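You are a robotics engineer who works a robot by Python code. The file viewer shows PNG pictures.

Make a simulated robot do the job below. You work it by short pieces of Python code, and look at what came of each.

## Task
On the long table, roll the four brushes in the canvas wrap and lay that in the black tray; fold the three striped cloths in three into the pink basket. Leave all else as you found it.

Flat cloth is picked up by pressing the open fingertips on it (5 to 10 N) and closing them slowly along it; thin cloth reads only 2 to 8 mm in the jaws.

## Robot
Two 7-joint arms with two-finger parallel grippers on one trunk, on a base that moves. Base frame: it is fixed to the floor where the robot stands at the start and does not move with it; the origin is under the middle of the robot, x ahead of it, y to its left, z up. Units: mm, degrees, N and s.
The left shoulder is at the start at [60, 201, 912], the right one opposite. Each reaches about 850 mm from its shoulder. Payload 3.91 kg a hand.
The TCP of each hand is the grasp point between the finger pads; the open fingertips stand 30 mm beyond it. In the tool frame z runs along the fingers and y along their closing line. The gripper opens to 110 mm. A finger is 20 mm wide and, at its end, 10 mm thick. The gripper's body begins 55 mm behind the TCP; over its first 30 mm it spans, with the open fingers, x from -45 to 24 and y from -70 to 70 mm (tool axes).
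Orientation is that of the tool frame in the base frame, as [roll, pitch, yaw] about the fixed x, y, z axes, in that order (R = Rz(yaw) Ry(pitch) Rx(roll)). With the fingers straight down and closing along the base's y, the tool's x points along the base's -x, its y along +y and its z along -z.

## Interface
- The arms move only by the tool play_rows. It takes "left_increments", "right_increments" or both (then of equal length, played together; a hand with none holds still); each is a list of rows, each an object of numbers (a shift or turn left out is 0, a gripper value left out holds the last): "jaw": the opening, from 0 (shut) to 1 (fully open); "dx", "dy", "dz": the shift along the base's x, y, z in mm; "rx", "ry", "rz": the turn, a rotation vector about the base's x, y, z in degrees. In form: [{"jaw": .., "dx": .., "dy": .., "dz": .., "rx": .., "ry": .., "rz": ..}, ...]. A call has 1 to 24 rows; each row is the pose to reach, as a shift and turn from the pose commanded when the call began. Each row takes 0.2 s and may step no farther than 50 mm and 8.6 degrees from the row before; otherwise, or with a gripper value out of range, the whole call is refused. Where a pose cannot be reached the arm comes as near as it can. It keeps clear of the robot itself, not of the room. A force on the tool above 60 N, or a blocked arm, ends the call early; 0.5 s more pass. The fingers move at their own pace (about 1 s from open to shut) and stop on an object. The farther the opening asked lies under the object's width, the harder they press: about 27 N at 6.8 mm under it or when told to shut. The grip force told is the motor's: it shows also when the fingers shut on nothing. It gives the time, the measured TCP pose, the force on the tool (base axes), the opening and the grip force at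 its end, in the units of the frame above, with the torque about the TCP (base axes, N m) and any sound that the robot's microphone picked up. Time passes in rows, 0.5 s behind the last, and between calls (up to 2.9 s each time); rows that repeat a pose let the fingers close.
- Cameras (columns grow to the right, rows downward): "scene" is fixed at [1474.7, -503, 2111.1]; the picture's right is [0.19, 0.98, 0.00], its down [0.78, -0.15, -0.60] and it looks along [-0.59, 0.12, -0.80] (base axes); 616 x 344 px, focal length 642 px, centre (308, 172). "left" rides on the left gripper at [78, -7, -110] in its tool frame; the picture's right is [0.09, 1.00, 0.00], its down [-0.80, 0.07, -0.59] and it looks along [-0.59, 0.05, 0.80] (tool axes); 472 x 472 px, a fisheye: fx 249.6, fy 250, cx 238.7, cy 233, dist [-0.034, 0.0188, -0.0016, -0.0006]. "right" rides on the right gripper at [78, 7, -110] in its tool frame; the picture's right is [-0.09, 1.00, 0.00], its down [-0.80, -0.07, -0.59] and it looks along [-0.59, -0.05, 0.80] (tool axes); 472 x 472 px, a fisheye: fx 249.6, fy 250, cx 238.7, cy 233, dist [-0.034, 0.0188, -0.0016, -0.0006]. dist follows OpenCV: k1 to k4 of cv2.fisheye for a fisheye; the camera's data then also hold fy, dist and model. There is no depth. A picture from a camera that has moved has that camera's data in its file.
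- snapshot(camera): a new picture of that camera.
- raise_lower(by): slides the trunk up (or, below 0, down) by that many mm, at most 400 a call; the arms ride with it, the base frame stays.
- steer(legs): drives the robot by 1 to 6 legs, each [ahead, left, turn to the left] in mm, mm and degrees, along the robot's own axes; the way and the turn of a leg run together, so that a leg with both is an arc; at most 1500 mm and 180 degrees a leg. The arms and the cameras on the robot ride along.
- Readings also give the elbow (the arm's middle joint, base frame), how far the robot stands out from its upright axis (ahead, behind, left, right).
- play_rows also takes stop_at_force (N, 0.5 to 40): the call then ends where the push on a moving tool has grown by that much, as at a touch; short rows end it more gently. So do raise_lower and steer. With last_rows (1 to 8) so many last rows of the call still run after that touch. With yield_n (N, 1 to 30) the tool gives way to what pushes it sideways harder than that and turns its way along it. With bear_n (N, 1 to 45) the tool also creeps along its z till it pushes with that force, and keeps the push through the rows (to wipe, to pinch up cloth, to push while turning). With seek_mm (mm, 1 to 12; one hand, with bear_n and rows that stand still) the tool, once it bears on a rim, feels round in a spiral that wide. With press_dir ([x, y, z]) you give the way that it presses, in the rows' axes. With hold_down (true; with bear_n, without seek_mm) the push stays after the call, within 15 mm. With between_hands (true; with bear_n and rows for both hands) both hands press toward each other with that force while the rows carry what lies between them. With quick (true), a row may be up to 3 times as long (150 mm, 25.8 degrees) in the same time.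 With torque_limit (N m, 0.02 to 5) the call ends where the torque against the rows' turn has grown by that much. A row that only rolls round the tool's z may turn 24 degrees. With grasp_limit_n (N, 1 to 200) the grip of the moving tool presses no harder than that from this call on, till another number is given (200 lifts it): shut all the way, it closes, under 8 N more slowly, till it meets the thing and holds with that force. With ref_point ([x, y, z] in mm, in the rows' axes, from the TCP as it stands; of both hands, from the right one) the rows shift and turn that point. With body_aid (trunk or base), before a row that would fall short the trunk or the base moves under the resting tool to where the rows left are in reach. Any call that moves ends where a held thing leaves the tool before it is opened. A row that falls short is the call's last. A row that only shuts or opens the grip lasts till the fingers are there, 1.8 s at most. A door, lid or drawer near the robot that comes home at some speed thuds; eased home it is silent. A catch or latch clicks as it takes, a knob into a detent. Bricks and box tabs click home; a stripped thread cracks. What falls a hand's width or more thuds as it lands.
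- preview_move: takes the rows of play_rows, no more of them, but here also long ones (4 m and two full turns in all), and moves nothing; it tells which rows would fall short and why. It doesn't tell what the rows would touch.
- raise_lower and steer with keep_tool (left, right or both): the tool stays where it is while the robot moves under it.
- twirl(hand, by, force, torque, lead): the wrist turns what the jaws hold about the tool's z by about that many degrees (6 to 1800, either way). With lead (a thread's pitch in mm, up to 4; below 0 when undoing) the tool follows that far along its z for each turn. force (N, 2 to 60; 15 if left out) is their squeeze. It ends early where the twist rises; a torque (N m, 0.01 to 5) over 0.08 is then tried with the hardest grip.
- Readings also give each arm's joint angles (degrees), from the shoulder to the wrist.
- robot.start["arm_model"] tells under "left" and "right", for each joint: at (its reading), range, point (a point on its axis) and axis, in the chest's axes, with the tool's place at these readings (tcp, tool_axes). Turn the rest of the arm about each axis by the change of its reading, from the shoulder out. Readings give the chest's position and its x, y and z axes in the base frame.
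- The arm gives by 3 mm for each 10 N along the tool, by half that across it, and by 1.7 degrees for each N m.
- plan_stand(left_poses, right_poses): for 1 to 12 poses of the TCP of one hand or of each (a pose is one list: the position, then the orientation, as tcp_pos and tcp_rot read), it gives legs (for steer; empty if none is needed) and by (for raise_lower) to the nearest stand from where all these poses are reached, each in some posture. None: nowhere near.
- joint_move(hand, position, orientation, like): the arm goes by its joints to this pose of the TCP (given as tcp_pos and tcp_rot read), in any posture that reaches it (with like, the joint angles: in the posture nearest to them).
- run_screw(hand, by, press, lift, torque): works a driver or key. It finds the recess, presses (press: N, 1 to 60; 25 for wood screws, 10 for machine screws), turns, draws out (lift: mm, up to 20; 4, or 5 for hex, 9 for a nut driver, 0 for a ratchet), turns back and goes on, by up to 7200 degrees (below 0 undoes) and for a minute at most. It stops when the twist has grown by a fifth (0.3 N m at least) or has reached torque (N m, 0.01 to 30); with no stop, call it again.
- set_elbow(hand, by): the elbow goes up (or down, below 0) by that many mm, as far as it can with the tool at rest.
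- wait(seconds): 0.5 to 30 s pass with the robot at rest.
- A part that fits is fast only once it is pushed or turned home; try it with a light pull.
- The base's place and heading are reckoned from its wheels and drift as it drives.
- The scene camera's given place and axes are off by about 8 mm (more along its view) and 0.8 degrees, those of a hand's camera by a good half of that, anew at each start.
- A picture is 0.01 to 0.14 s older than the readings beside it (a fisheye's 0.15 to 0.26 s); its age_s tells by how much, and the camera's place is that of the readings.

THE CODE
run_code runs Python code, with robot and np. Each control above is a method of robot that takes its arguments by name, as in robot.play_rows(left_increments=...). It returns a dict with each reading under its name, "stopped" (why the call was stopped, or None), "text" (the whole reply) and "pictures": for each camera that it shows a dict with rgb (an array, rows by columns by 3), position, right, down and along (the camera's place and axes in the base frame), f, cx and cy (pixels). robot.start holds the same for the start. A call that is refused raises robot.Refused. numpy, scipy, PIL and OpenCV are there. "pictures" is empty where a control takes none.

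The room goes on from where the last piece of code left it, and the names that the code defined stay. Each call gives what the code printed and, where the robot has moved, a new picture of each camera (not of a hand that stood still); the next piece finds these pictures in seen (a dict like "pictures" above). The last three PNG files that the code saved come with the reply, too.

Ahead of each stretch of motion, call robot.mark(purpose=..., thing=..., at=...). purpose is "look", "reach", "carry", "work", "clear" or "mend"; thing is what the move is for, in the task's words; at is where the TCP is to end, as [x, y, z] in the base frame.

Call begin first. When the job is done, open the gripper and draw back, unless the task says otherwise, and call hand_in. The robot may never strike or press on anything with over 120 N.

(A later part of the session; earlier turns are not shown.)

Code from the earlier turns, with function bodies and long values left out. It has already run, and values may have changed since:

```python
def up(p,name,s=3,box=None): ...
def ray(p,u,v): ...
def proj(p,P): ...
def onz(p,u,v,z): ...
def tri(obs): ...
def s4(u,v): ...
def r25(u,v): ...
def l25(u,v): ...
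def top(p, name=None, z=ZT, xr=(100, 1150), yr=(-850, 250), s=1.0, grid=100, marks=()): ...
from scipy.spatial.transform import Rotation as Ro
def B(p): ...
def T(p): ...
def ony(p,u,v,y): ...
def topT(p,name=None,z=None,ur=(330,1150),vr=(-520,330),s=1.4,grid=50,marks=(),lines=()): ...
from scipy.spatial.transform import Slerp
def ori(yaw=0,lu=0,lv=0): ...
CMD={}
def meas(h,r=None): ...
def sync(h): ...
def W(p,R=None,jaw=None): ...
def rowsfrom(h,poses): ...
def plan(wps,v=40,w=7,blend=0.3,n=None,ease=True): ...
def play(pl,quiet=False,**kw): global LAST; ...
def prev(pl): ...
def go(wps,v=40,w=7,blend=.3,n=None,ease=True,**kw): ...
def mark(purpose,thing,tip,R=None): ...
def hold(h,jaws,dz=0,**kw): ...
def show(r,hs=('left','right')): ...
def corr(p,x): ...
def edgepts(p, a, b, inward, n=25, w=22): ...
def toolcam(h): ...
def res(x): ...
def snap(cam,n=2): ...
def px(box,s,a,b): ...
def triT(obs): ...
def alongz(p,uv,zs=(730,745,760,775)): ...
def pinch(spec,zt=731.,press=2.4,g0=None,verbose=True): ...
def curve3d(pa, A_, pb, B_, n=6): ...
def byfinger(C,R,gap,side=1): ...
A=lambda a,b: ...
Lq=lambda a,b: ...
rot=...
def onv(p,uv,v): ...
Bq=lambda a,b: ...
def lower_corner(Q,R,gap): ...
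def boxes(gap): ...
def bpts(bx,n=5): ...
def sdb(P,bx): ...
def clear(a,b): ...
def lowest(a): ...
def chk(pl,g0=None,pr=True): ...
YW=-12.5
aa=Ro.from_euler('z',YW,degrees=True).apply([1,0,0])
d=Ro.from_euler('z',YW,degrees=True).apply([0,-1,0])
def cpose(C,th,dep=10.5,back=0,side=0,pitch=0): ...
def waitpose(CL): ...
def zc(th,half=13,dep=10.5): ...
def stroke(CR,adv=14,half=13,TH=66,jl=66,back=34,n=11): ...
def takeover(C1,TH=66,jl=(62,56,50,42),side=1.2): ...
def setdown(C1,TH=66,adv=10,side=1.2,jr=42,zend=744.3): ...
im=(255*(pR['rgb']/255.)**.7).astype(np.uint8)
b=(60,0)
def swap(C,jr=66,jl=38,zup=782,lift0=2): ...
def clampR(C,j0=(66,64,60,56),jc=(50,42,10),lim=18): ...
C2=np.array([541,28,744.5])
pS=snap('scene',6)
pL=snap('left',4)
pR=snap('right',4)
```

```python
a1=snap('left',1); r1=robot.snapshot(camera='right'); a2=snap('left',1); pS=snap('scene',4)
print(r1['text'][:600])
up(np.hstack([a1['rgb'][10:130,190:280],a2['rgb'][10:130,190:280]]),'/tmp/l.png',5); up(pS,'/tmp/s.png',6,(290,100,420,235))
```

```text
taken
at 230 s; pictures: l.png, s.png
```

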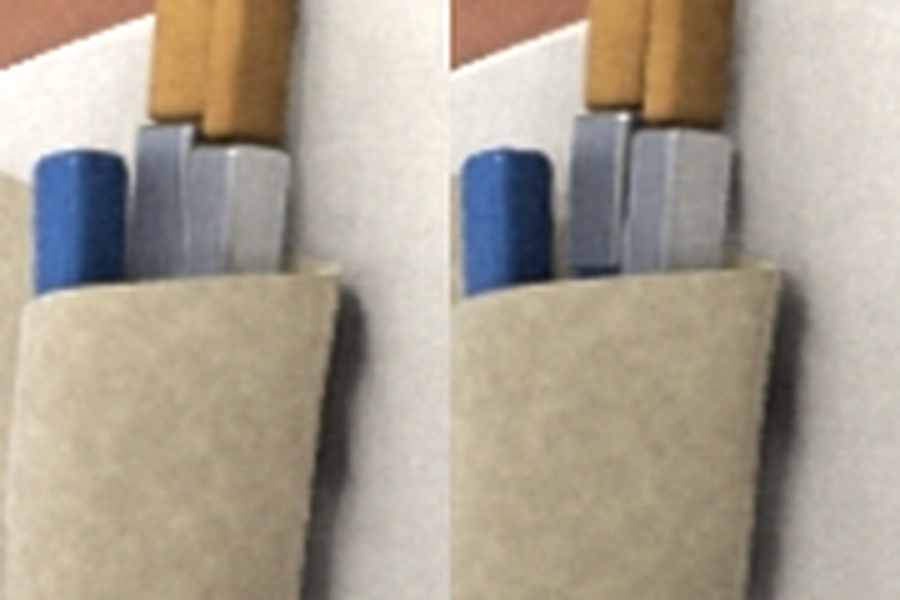

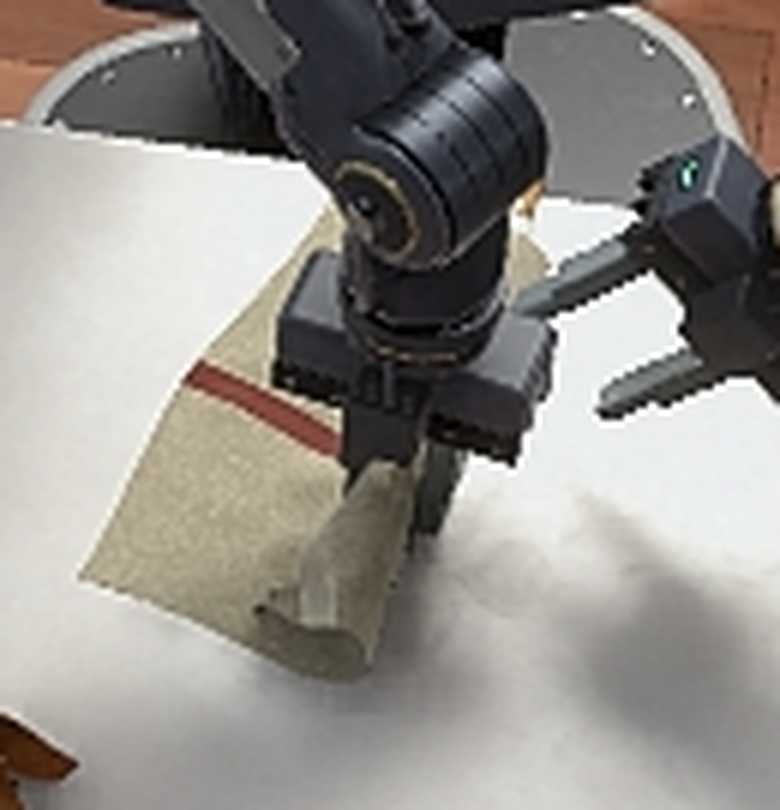

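```python
mark('mend','brushes',CMD['right'][0],CMD['right'][1])
r=play({'right':[(CMD['right'][0],CMD['right'][1],40)]},grasp_limit_n=200)
a1=snap('left',1); pS=snap('scene',1)
up(a1,'/tmp/l.png',3,(50,0,380,300)); up(pS,'/tmp/s.png',6,(290,100,420,235))
```

```text
L tip [484.4  89.6 784.5] lean [ 1.4 42.6] F [-3.8  0.2  1.3] gap 49.9 g 0.1 j [12, 67, 54, 78, -28, 61, 9]
R tip [540.7  28.  734.8] lean [ 0.4 -0.2] F [-0.1 -0.1  0. ] gap 40.3 g 0.0 j [13, 45, 28, 91, -46, 61, 70]
at 231 s; pictures: scene, right, l.png, s.png
```

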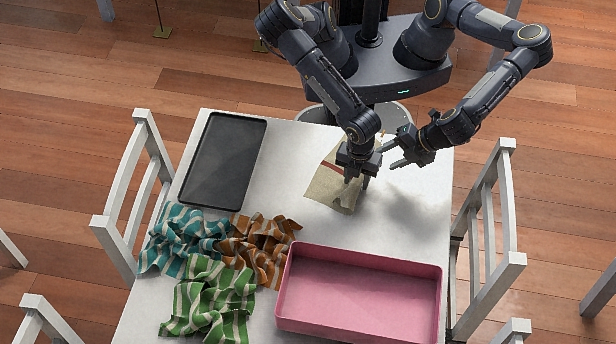

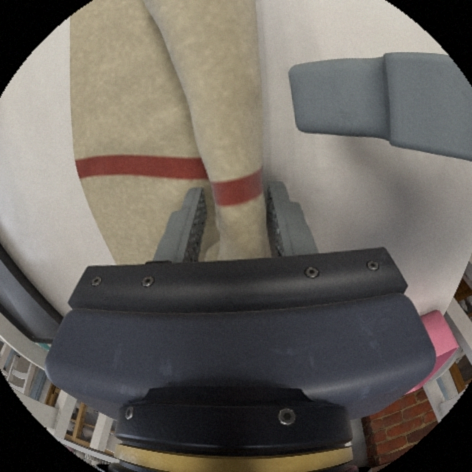

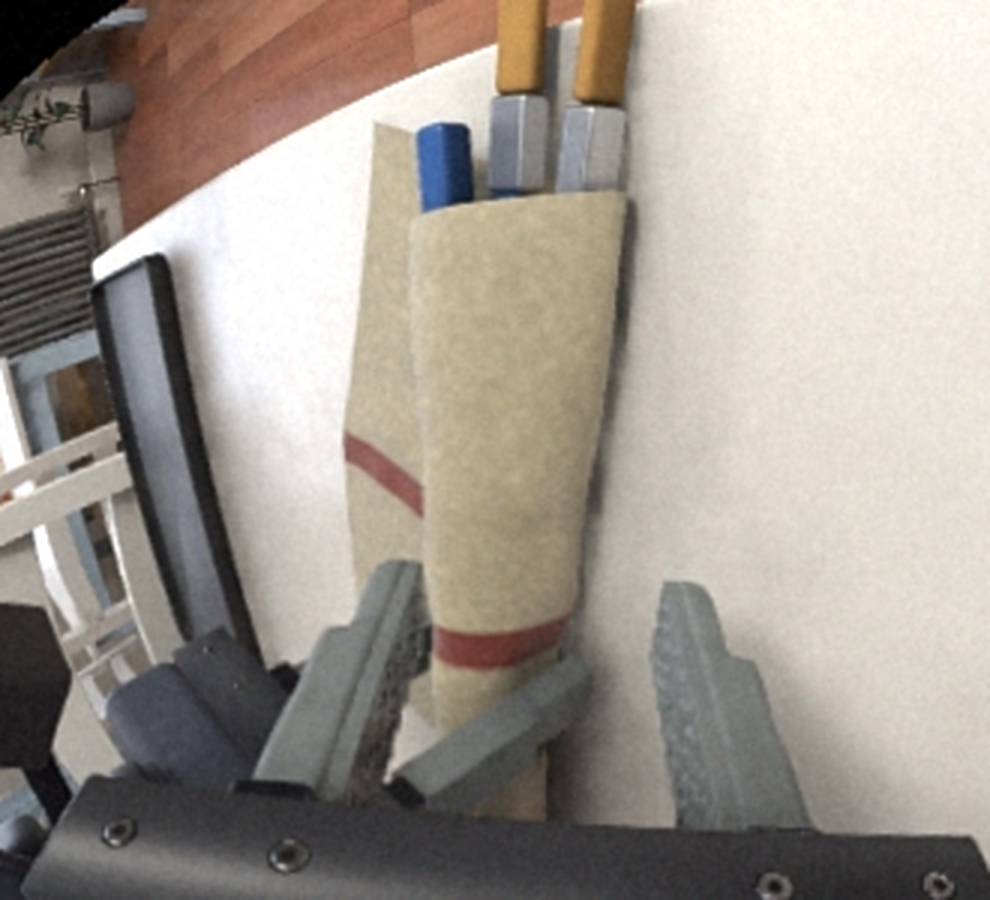

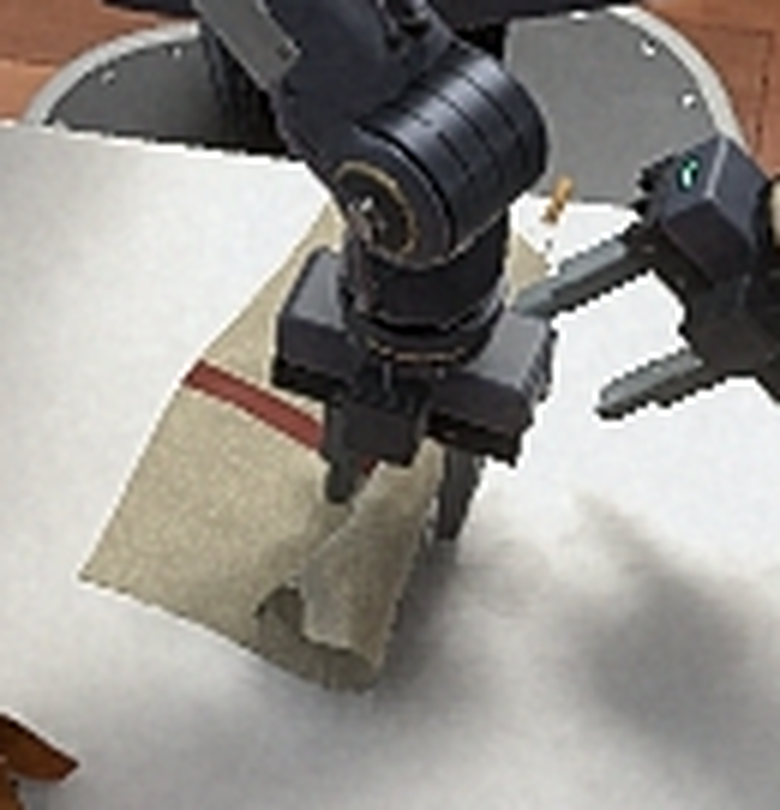

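```python
pS=snap('scene',8); pL=snap('left',6); pR=snap('right',4)
up(pL,'/tmp/l.png',7,(170,0,290,130))
topT(pL,'/tmp/a.png',740,(290,560),(-70,150),4,10)
topT(pS,'/tmp/b.png',735,(290,670),(-120,150),3,20)
```

```text
at 231 s; pictures: l.png, a.png, b.png
```

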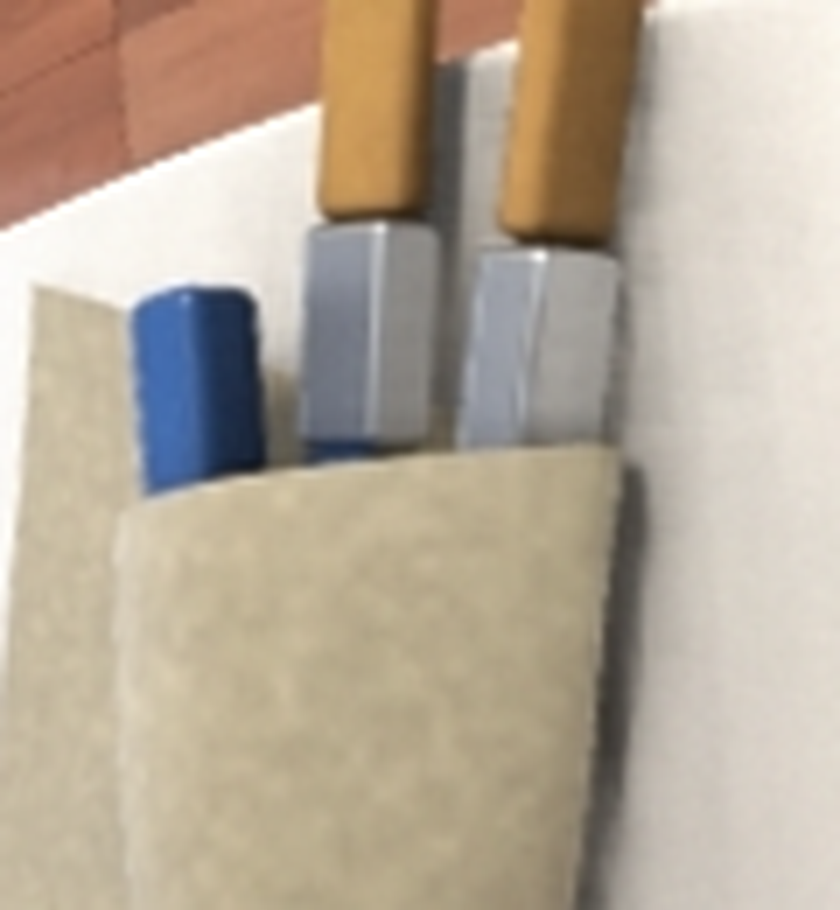

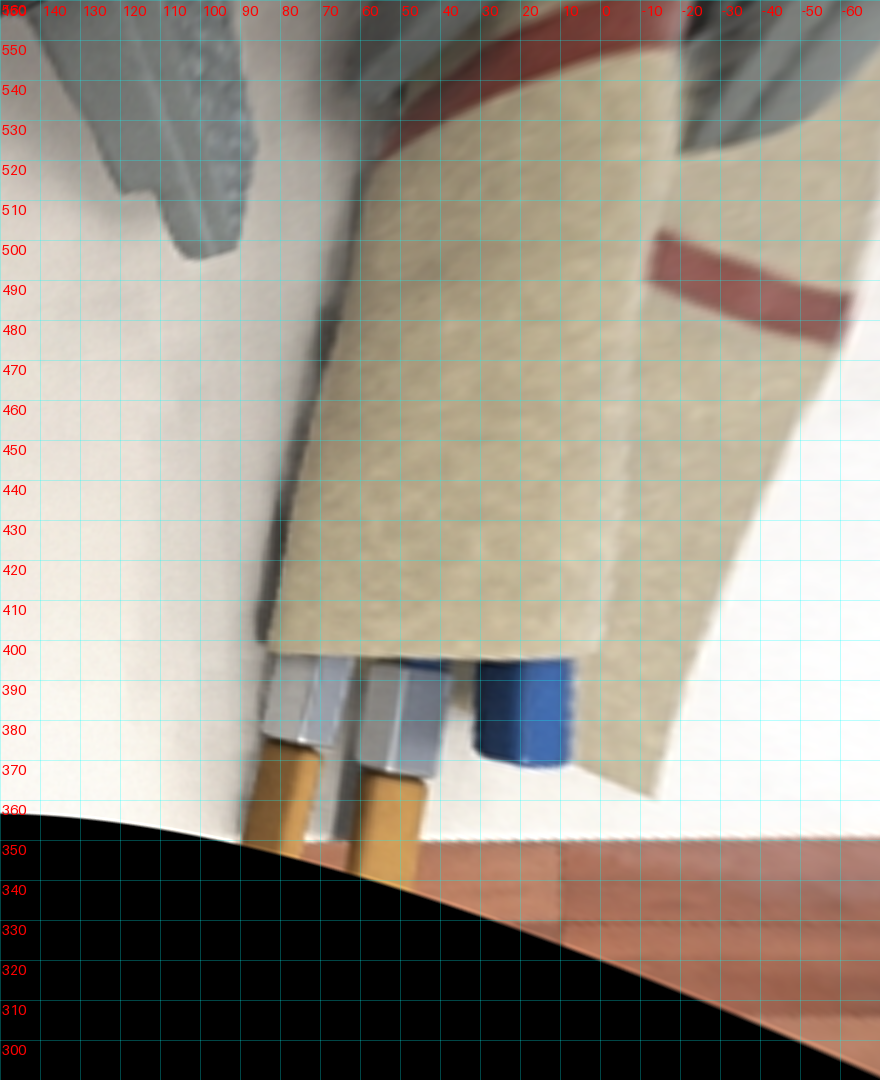

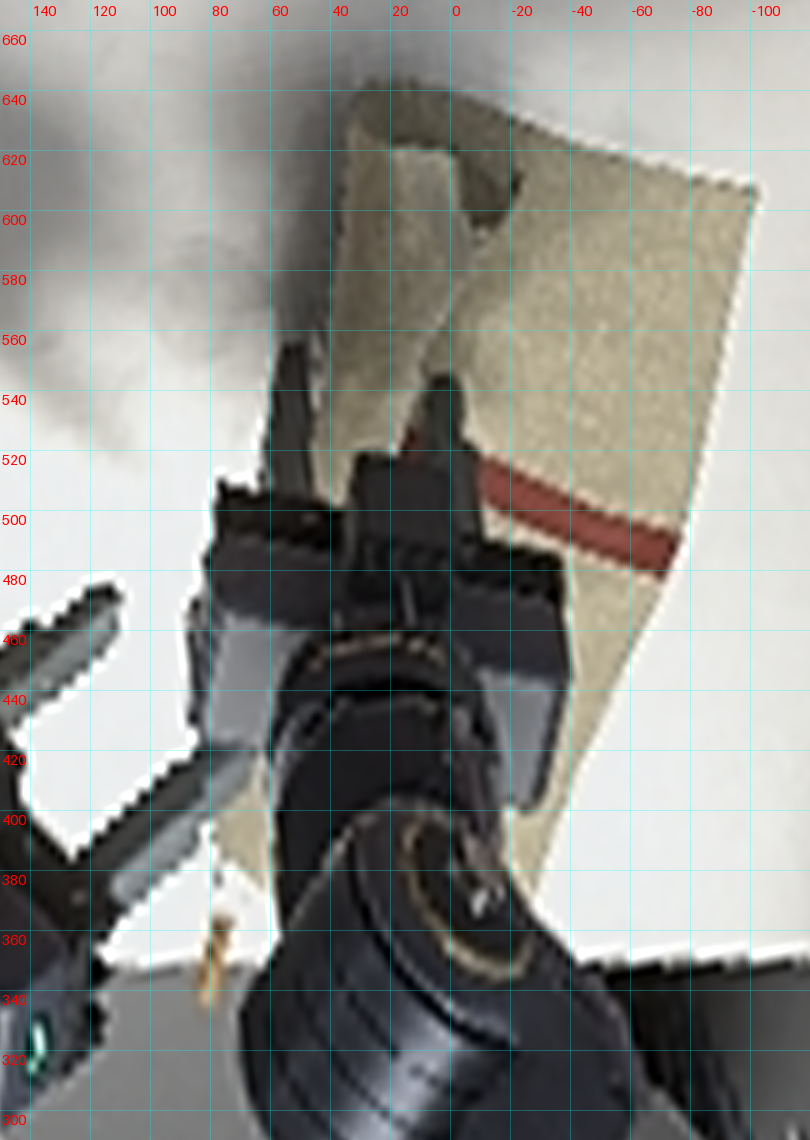

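```python
pL_a=pL; pS_a=pS
sync('left'); sync('right')
Rp=rot(0,-8)
pR0,RR0=CMD['right']
mark('mend','brushes',[316,70,734],Rp)
pl=plan({'left':[W([420,105,795],rot(-26,-10,-4),36),W([340,84,785],rot(-6,-8,0),18),W([316,70,765],Rp,14)],
         'right':[W(pR0+[0,0,0.],RR0,56),W(pR0+[0,0,-1.],RR0,56),W(np.r_[pR0[:2],731.6],RR0,56)]},v=28,w=7.5,blend=.25)
o=chk(pl); r=prev(pl)
r2=prev({'left':[(np.array([316,70,734.]),Rp,None),(np.array([395,58,734.]),Rp,None)]})
if 'every row' in r['text'] and o[:,0].min()>3:
    r=play(pl)
    pS=snap('scene',4); pL=snap('left',4)
    up(pL,'/tmp/l.png',5,(150,130,330,290)); up(pS,'/tmp/s.png',6,(290,100,420,235))
```

```text
clear [23, 18, 13, 26, 32, 51, 67, 77, 82] 
 lowL [764, 772, 780, 783, 783, 783, 778, 770, 765] 
 lowR [735, 735, 735, 734, 734, 734, 733, 732, 731]
preview 9 rows: every row is in reach
preview 2 rows: every row is in reach
L tip [315.8  70.3 765.5] lean [ 0.2 -0. ] F [ 0.   0.  -0.1] gap 13.8 g 0.1 j [-17, 45, 38, 111, -47, 59, 54]
R tip [540.8  28.4 731.2] lean [ 0.5 -0.2] F [ 0.  -0.1  0.6] gap 54.4 g 0.5 j [13, 45, 28, 90, -46, 61, 70]
at 233 s; pictures: scene, right, left, l.png, s.png
```

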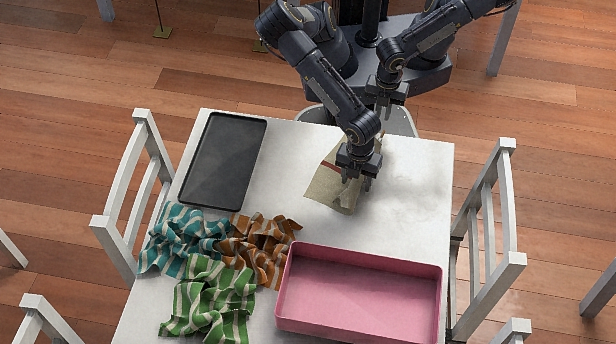

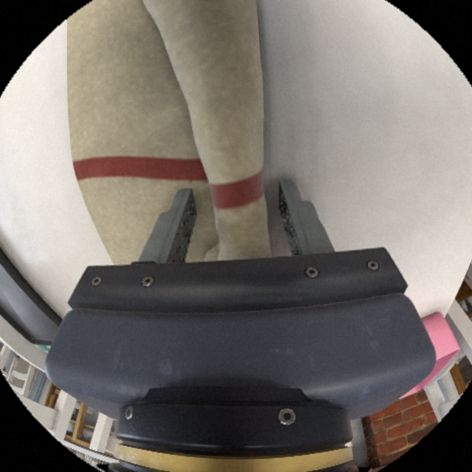

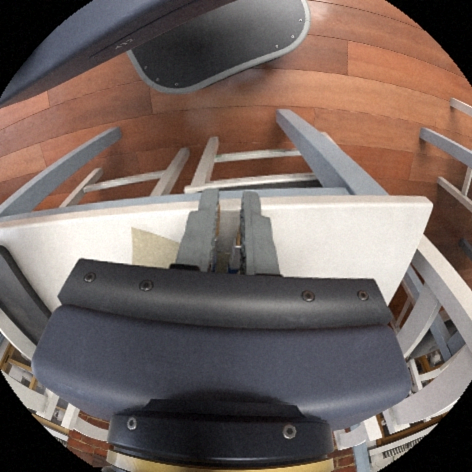

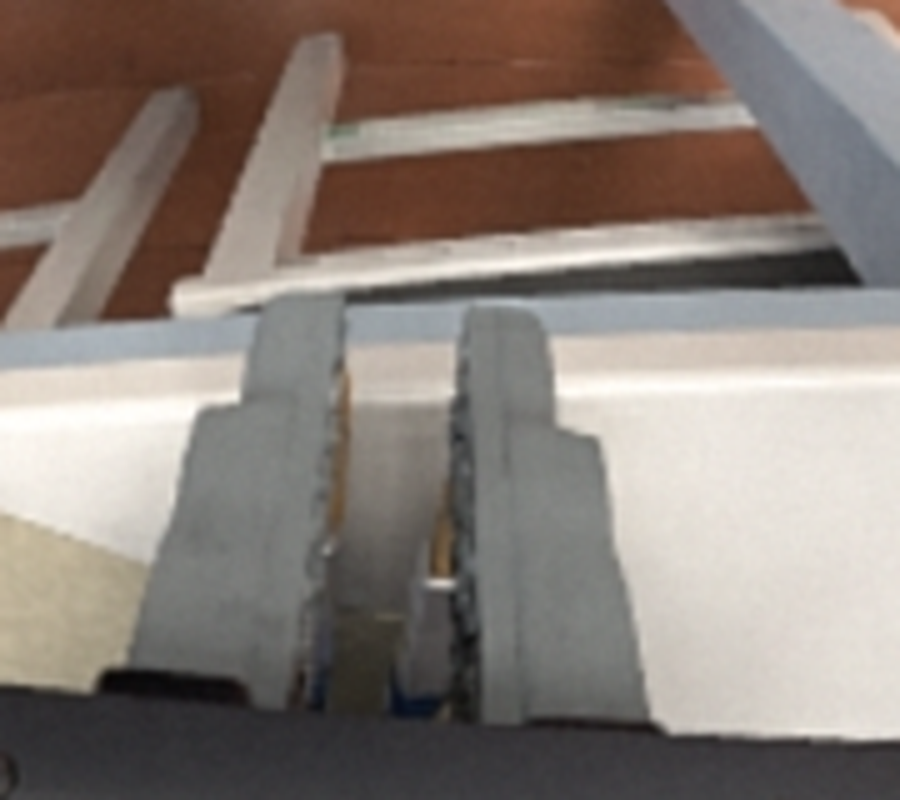

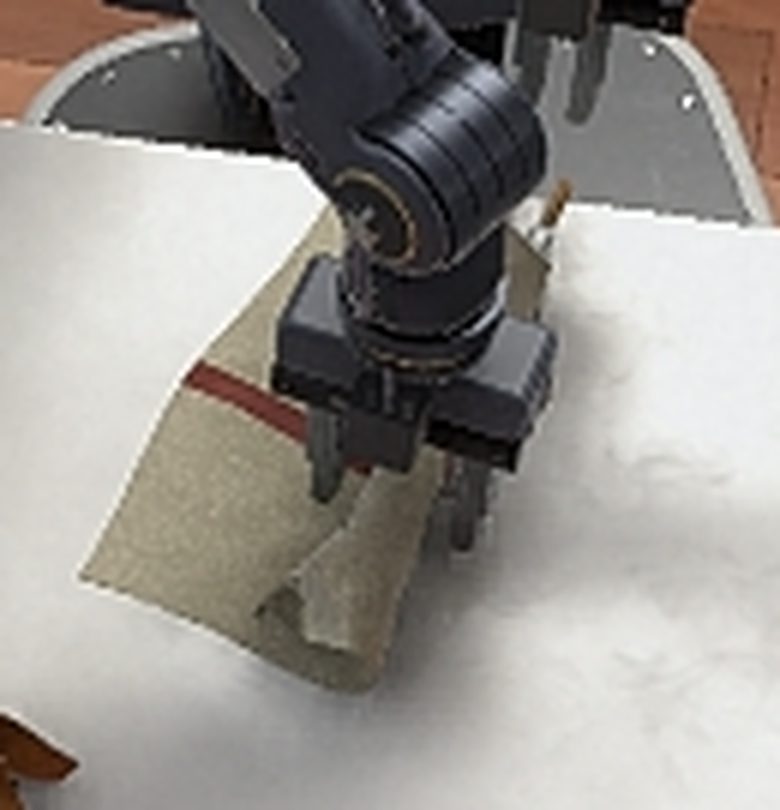

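```python
b=(150,130); ba=(170,0)
print('A ferrule inner top corner',triT([(pL,px(b,5,425,583)),(pL_a,px(ba,7,483,250))]))
print('B bristle/ferrule left top corner',triT([(pL,px(b,5,335,547)),(pL_a,px(ba,7,381,222))]))
for ab in [(345,368),(351,410),(345,535),(445,480),(430,575)]: print(ab,alongz(pL,px(b,5,*ab),(733,743,753)))
for nm,ab in [('A',(541,252)),('B',(381,222)),('C',(186,288)),('Cb',(255,300)),('Bb',(437,235)),('Ab',(620,262))]: print(nm,alongz(pL_a,px(ba,7,*ab),(731,737,743,749,755)))
print('A tip',alongz(pS,px((290,100),6,565,178),(737,742)))
```

```text
A ferrule inner top corner (array([374. ,  71.1, 743.5]), [0.5, 0.5])
B bristle/ferrule left top corner (array([367.3,  55.7, 741.6]), [1.0, 1.0])
(345, 368) [[337.0, 60.0, 733.0], [331.0, 61.0, 743.0], [325.0, 63.0, 753.0]]
(351, 410) [[345.0, 61.0, 733.0], [338.0, 62.0, 743.0], [332.0, 63.0, 753.0]]
(345, 535) [[370.0, 57.0, 733.0], [363.0, 59.0, 743.0], [355.0, 60.0, 753.0]]
(445, 480) [[359.0, 76.0, 733.0], [352.0, 76.0, 743.0], [346.0, 76.0, 753.0]]
(430, 575) [[380.0, 72.0, 733.0], [372.0, 72.0, 743.0], [364.0, 73.0, 753.0]]
A [[373.0, 67.0, 731.0], [374.0, 72.0, 737.0], [376.0, 78.0, 743.0], [377.0, 83.0, 749.0], [378.0, 88.0, 755.0]]
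B [[365.0, 44.0, 731.0], [366.0, 50.0, 737.0], [368.0, 56.0, 743.0], [370.0, 62.0, 749.0], [372.0, 68.0, 755.0]]
C [[366.0, 8.0, 731.0], [368.0, 15.0, 737.0], [369.0, 23.0, 743.0], [371.0, 30.0, 749.0], [373.0, 38.0, 755.0]]
Cb [[371.0, 21.0, 731.0], [372.0, 28.0, 737.0], [374.0, 35.0, 743.0], [375.0, 42.0, 749.0], [377.0, 49.0, 755.0]]
Bb [[368.0, 53.0, 731.0], [370.0, 58.0, 737.0], [371.0, 64.0, 743.0], [373.0, 70.0, 749.0], [374.0, 75.0, 755.0]]
Ab [[375.0, 78.0, 731.0], [377.0, 82.0, 737.0], [378.0, 87.0, 743.0], [379.0, 92.0, 749.0], [381.0, 96.0, 755.0]]
A tip [[337.0, 80.0, 737.0], [341.0, 80.0, 742.0]]
at 233 s; pictures: none, as the robot has not moved
```

```python
pR0,RR0=CMD['right']; pRp=np.r_[pR0[:2],729.2]
a9=Ro.from_euler('z',-9,degrees=True).apply([1,0,0])
p0=np.array([316,70.8,734.])
r=play({'left':[(p0+[0,0,z],Rp,None) for z in (20,8,1,0)],'right':[(pR0+(pRp-pR0)*f,RR0,None) for f in (.3,.6,.85,1)]})
if abs(r['left_force'][2])<2:
    mark('mend','brushes',p0+50*a9,Rp)
    r=play({'left':[(p0+s*a9,Rp,None) for s in (5,14,24,34,43,49,51)]},stop_at_force=6)
    pS=snap('scene',1); pL=snap('left',1); pR=snap('right',1)
    up(pL,'/tmp/l.png',4,(110,130,350,290)); up(pS,'/tmp/s.png',6,(290,100,420,235)); up(pR,'/tmp/r.png',3,(60,0,380,300))
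```

```text
L tip [315.7  70.6 734. ] lean [0.2 0.1] F [ 0.3 -0.1  0. ] gap 13.8 g 0.1 j [-17, 49, 35, 112, -50, 55, 57]
R tip [540.8  28.1 731. ] lean [ 0.4 -0.1] F [0.  0.4 4.2] gap 54.4 g 0.0 j [12, 45, 28, 90, -46, 61, 70]
L tip [366.1  62.8 734.3] lean [0.3 0.1] F [-0.5  0.1 -0.3] gap 14.1 g 0.1 j [-18, 54, 34, 101, -50, 60, 51]
R tip [540.9  28.  731. ] lean [0.4 0. ] F [0.1 0.5 4. ] gap 54.4 g 0.1 j [12, 45, 28, 90, -46, 61, 70]
at 238 s; pictures: scene, left, l.png, s.png, r.png
```

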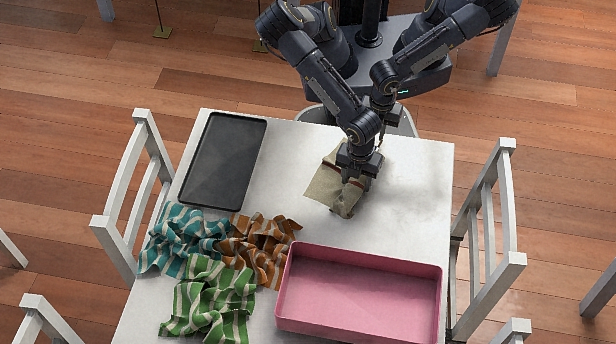

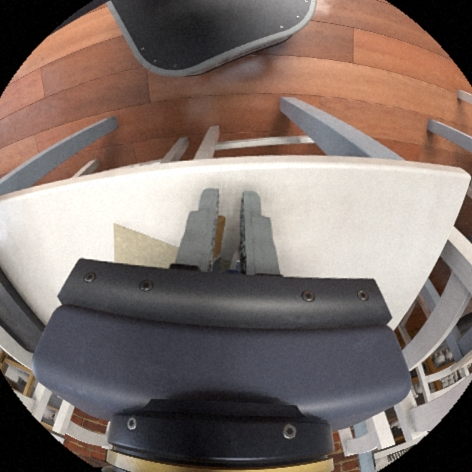

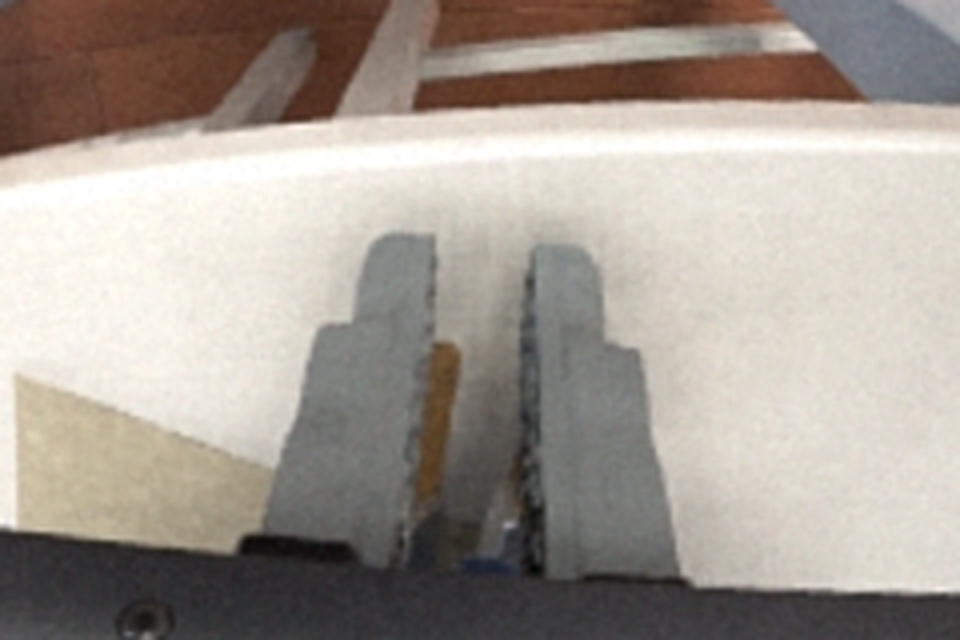

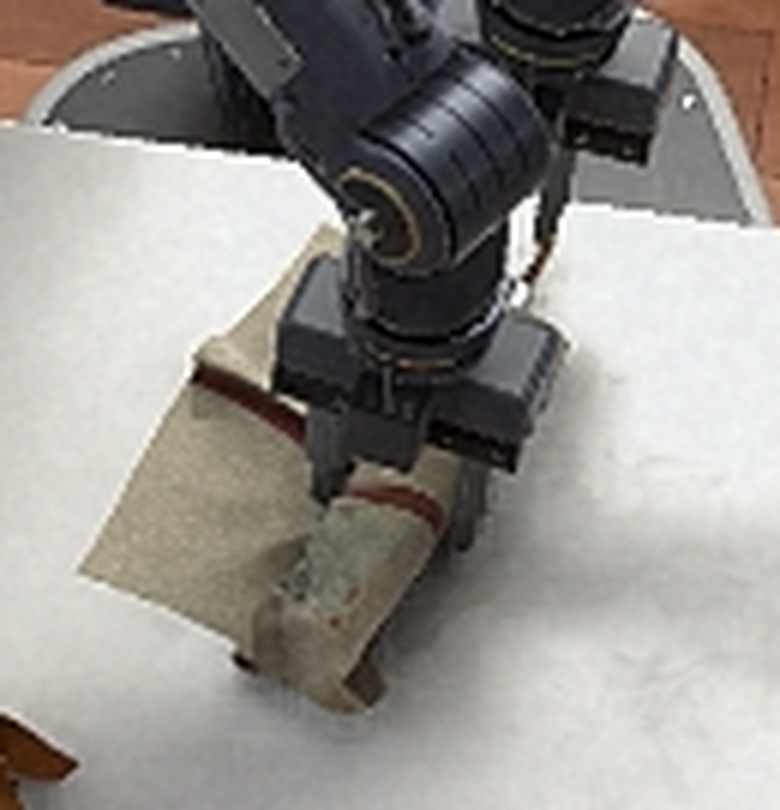

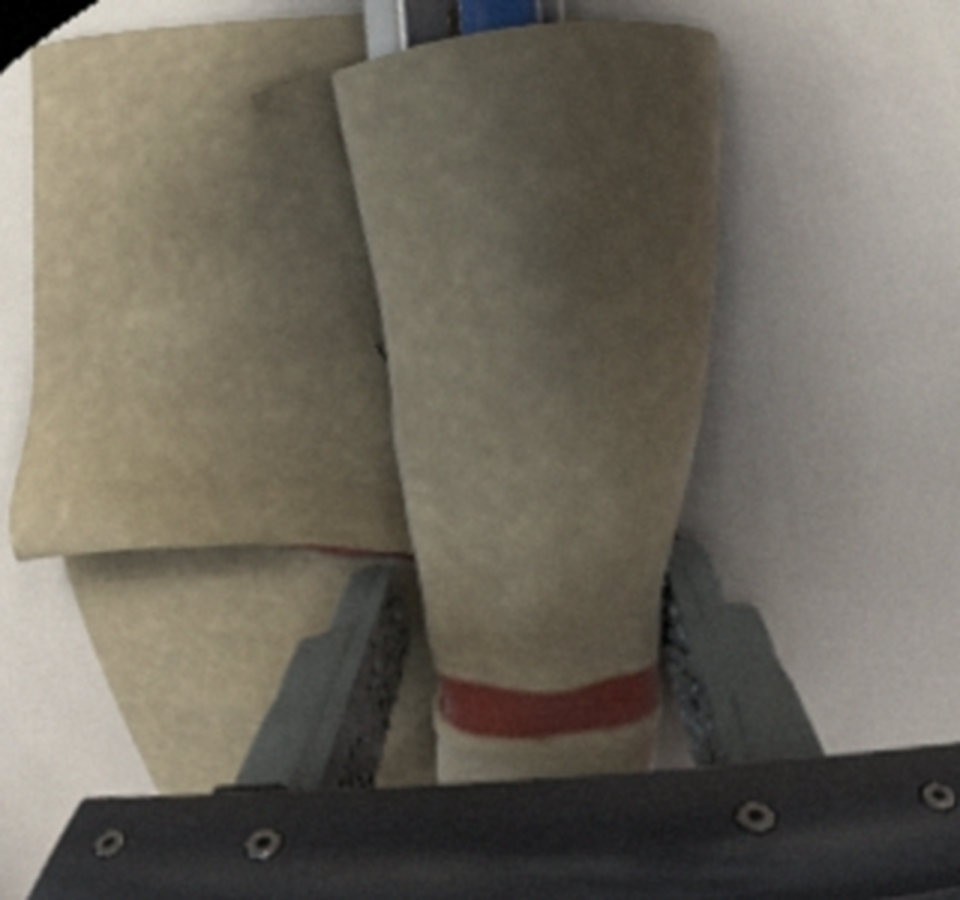

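```python
pS=snap('scene',12); pR=snap('right',6); pL=snap('left',4)
im=(255*(pS['rgb']/255.)**.7).astype(np.uint8); up(im,'/tmp/s.png',12,(315,160,385,225))
pb=dict(pR); pb['rgb']=(255*(pR['rgb']/255.)**.65).astype(np.uint8)
topT(pb,'/tmp/a.png',740,(380,620),(-100,120),4,10)
topT(pS,'/tmp/b.png',735,(330,700),(-120,150),3,20)
```

```text
at 238 s; pictures: s.png, a.png, b.png
```

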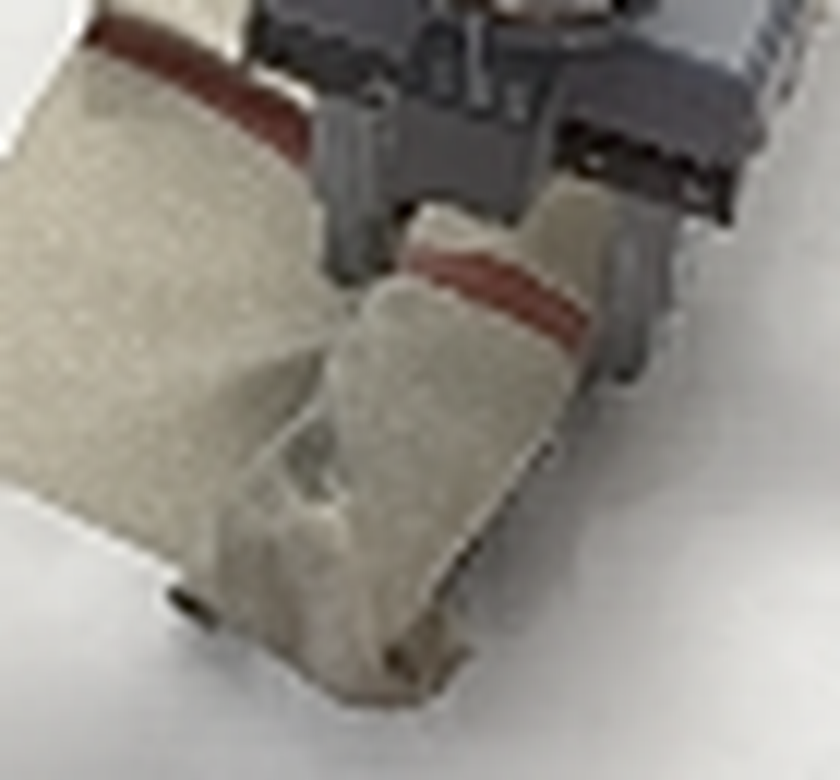

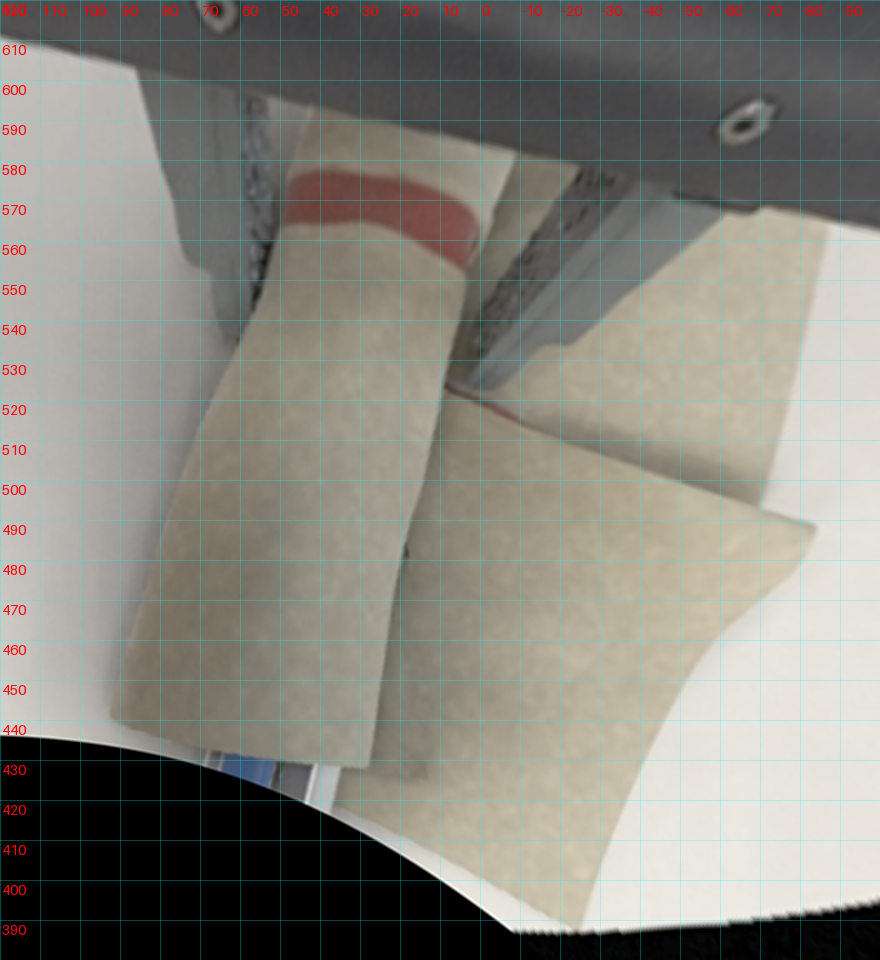

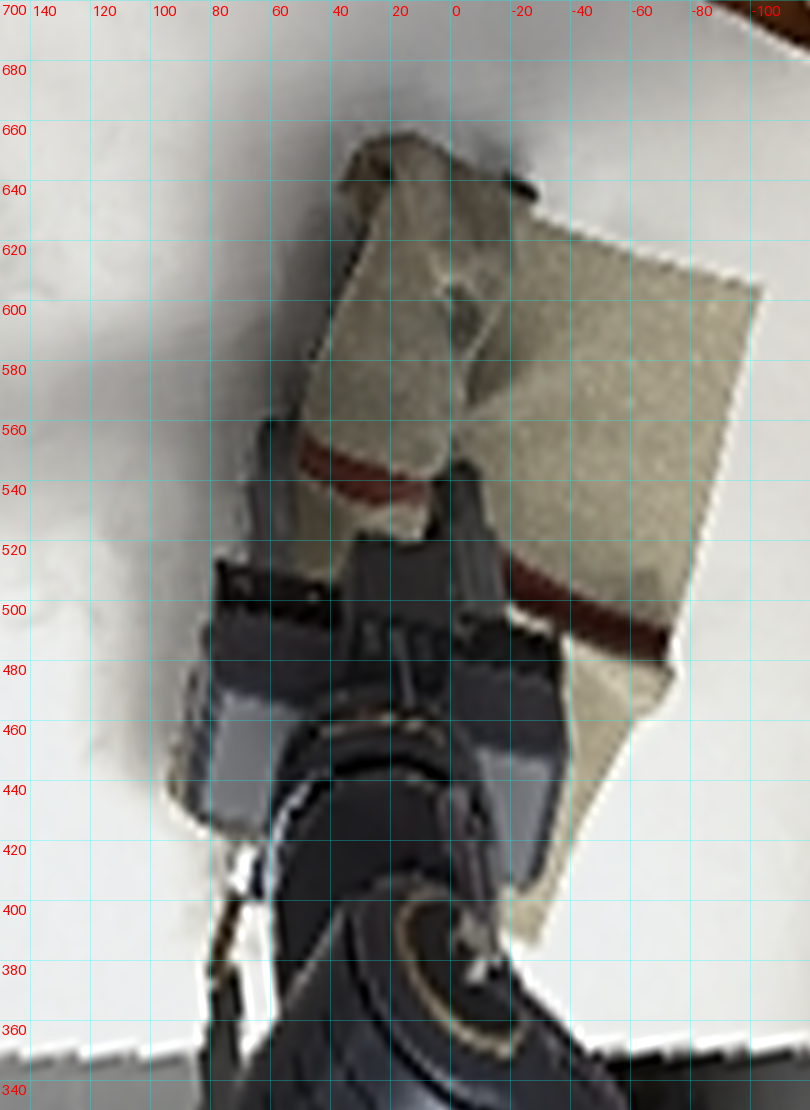

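```python
def tip_by_lowest(Q,R,gap):
    g=gap/2; cs=np.array([[x,y,0] for x in(-10,10) for y in (-g-9.5,g+9.5)]); w=R.apply(cs); m=w[:,2]<w[:,2].min()+.5
    return np.array(Q,float)-w[m].mean(0)
Q=np.array([438,19,731.5])
for th,ph,g in [(45,0,0),(50,15,0),(45,25,0),(40,35,0),(50,25,0),(50,30,0),(55,20,14)]:
    R=rot(th,-14,ph); p=tip_by_lowest(Q,R,g)
    out=[]
    for ll,lp in [(0,0),(0,-12),(-10,-12)]:
        out.append([round(clear((p,R,g),(np.array([u,53+(428-u)*.18,735.5]),rot(ll,-10,lp),8))) for u in (366,400,428)])
    print(th,ph,g,p.round(),round(lowest((p,R,g))),out,(p-R.apply([0,0,235])).round())
print(robot.start['arm_model']['right'])
```

```text
45 0 0 [440.  26. 738.] 731 [[13, -10, -19], [27, 8, -15], [40, 10, -1]] [ 399. -136.  904.]
50 15 0 [430.  25. 740.] 731 [[33, 4, -6], [48, 20, -2], [52, 20, 8]] [ 447. -158.  886.]
45 25 0 [430.  25. 741.] 731 [[40, 18, -8], [54, 21, 6], [53, 22, 8]] [ 490. -145.  892.]
40 35 0 [431.  24. 742.] 731 [[53, 19, 4], [56, 23, 6], [55, 24, 7]] [ 532. -128.  889.]
50 25 0 [430.  24. 741.] 731 [[45, 19, -3], [54, 22, 8], [54, 23, 9]] [ 487. -158.  878.]
50 30 0 [430.  23. 742.] 731 [[52, 19, -1], [55, 23, 8], [55, 24, 9]] [ 506. -156.  873.]
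55 20 14 [430.  28. 747.] 731 [[43, 12, -3], [53, 21, -2], [53, 21, 3]] [ 465. -167.  874.]
{'at': [17.49, 0.33, -1.68, 99.01, -19.62, 74.69, -14.93], 'range': [[-129.0, 129.0], [-84.0, 118.0], [-147.0, 147.0], [2.0, 152.0], [-164.0, 164.0], [-115.0, 115.0], [-172.0, 172.0]], 'point': [[58.8, -145.5, -150.7], [58.6, -200.5, 0.5], [59.0, -235.3, 95.7], [60.0, -316.6, 317.9], [153.1, -341.5, 291.8], [350.9, -394.3, 236.2], [351.0, -394.4, 166.2]], 'axis': [[0.0015, 0.342, -0.9397], [0.3, 0.8963, 0.3266], [0.0041, -0.3436, 0.9391], [0.3279, 0.8877, 0.3234], [0.9324, -0.249, -0.2619], [0.2579, 0.9662, -0.0007], [0.002, -0.0013, -1.0]], 'slides': [False, False, False, False, False, False, False], 'tcp': [351.3, -394.6, 31.2], 'tool_axes': [[-1.0, 0.0002, -0.002], [0.0002, 1.0, -0.0013], [0.002, -0.0013, -1.0]]}
at 238 s; pictures: none, as the robot has not moved
```

```python
sync('left')
a14=Ro.from_euler('z',-15,degrees=True).apply([1,0,0])
pR0,RR0=CMD['right']
mark('mend','canvas wrap',pR0+26*a14,RR0)
pL0=CMD['left'][0]; RLp=rot(0,-10,-12); pL1=np.array([361,63.5,735.3])
fs=(.12,.38,.66,.9,1); sl=Slerp([0,1],Ro.concatenate([CMD['left'][1],RLp]))
r=play({'right':[(pR0+26*a14*f+[0,0,.4],RR0,None) for f in fs],'left':[(pL0+(pL1-pL0)*min(1,2*f),sl(f),None if f<.5 else 8) for f in fs]},quiet=True)
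sync('right'); pR1=CMD['right'][0]
Rq=rot(45,-14,25); Q=np.array([437,17,731.5]); pq=tip_by_lowest(Q,Rq,0)
pl=plan({'right':[W(pR1+[0,0,16],RR0,56),W(pR1+[-8,-3,48],rot(4,-13,3),56),W([515,5,785],rot(22,-14,14),20),W([455,10,770],rot(41,-14,23),0),W(pq+[0,-3,14],Rq,0)]},v=22,w=7,blend=.2)
o=chk(pl); r=prev(pl)
if 'every row' in r['text'] and o[:,0].min()>3:
    mark('reach','canvas wrap',pq,Rq)
    r=play(pl)
    pS=snap('scene',6); pR=snap('right',4); pL=snap('left',3)
    up(pS,'/tmp/s.png',6,(290,100,420,235)); up(pR,'/tmp/r.png',3,(60,0,380,300))
    topT(pR,'/tmp/a.png',732,(360,560),(-80,120),4.5,10,marks=[Q[:2]])
```

```text
clear [89, 92, 95, 94, 94, 93, 86, 82, 84, 77, 67, 61] 
 lowL [733, 733, 733, 733, 733, 733, 733, 733, 733, 733, 733, 733] 
 lowR [742, 760, 774, 774, 774, 775, 771, 766, 762, 755, 749, 745]
preview 12 rows: every row is in reach
L tip [361.1  62.8 735.2] lean [-12.   2.] F [0.4 0.1 0.4] gap 8.0 g 0.1 j [-20, 47, 31, 113, -62, 46, 63]
R tip [429.8  19.1 753.4] lean [ 21.2 -48.5] F [-0.2  0.2  0. ] gap 0.0 g 21.3 j [61, 47, 58, 113, -13, 42, 22]
at 242 s; pictures: scene, right, left, s.png, r.png, a.png
```

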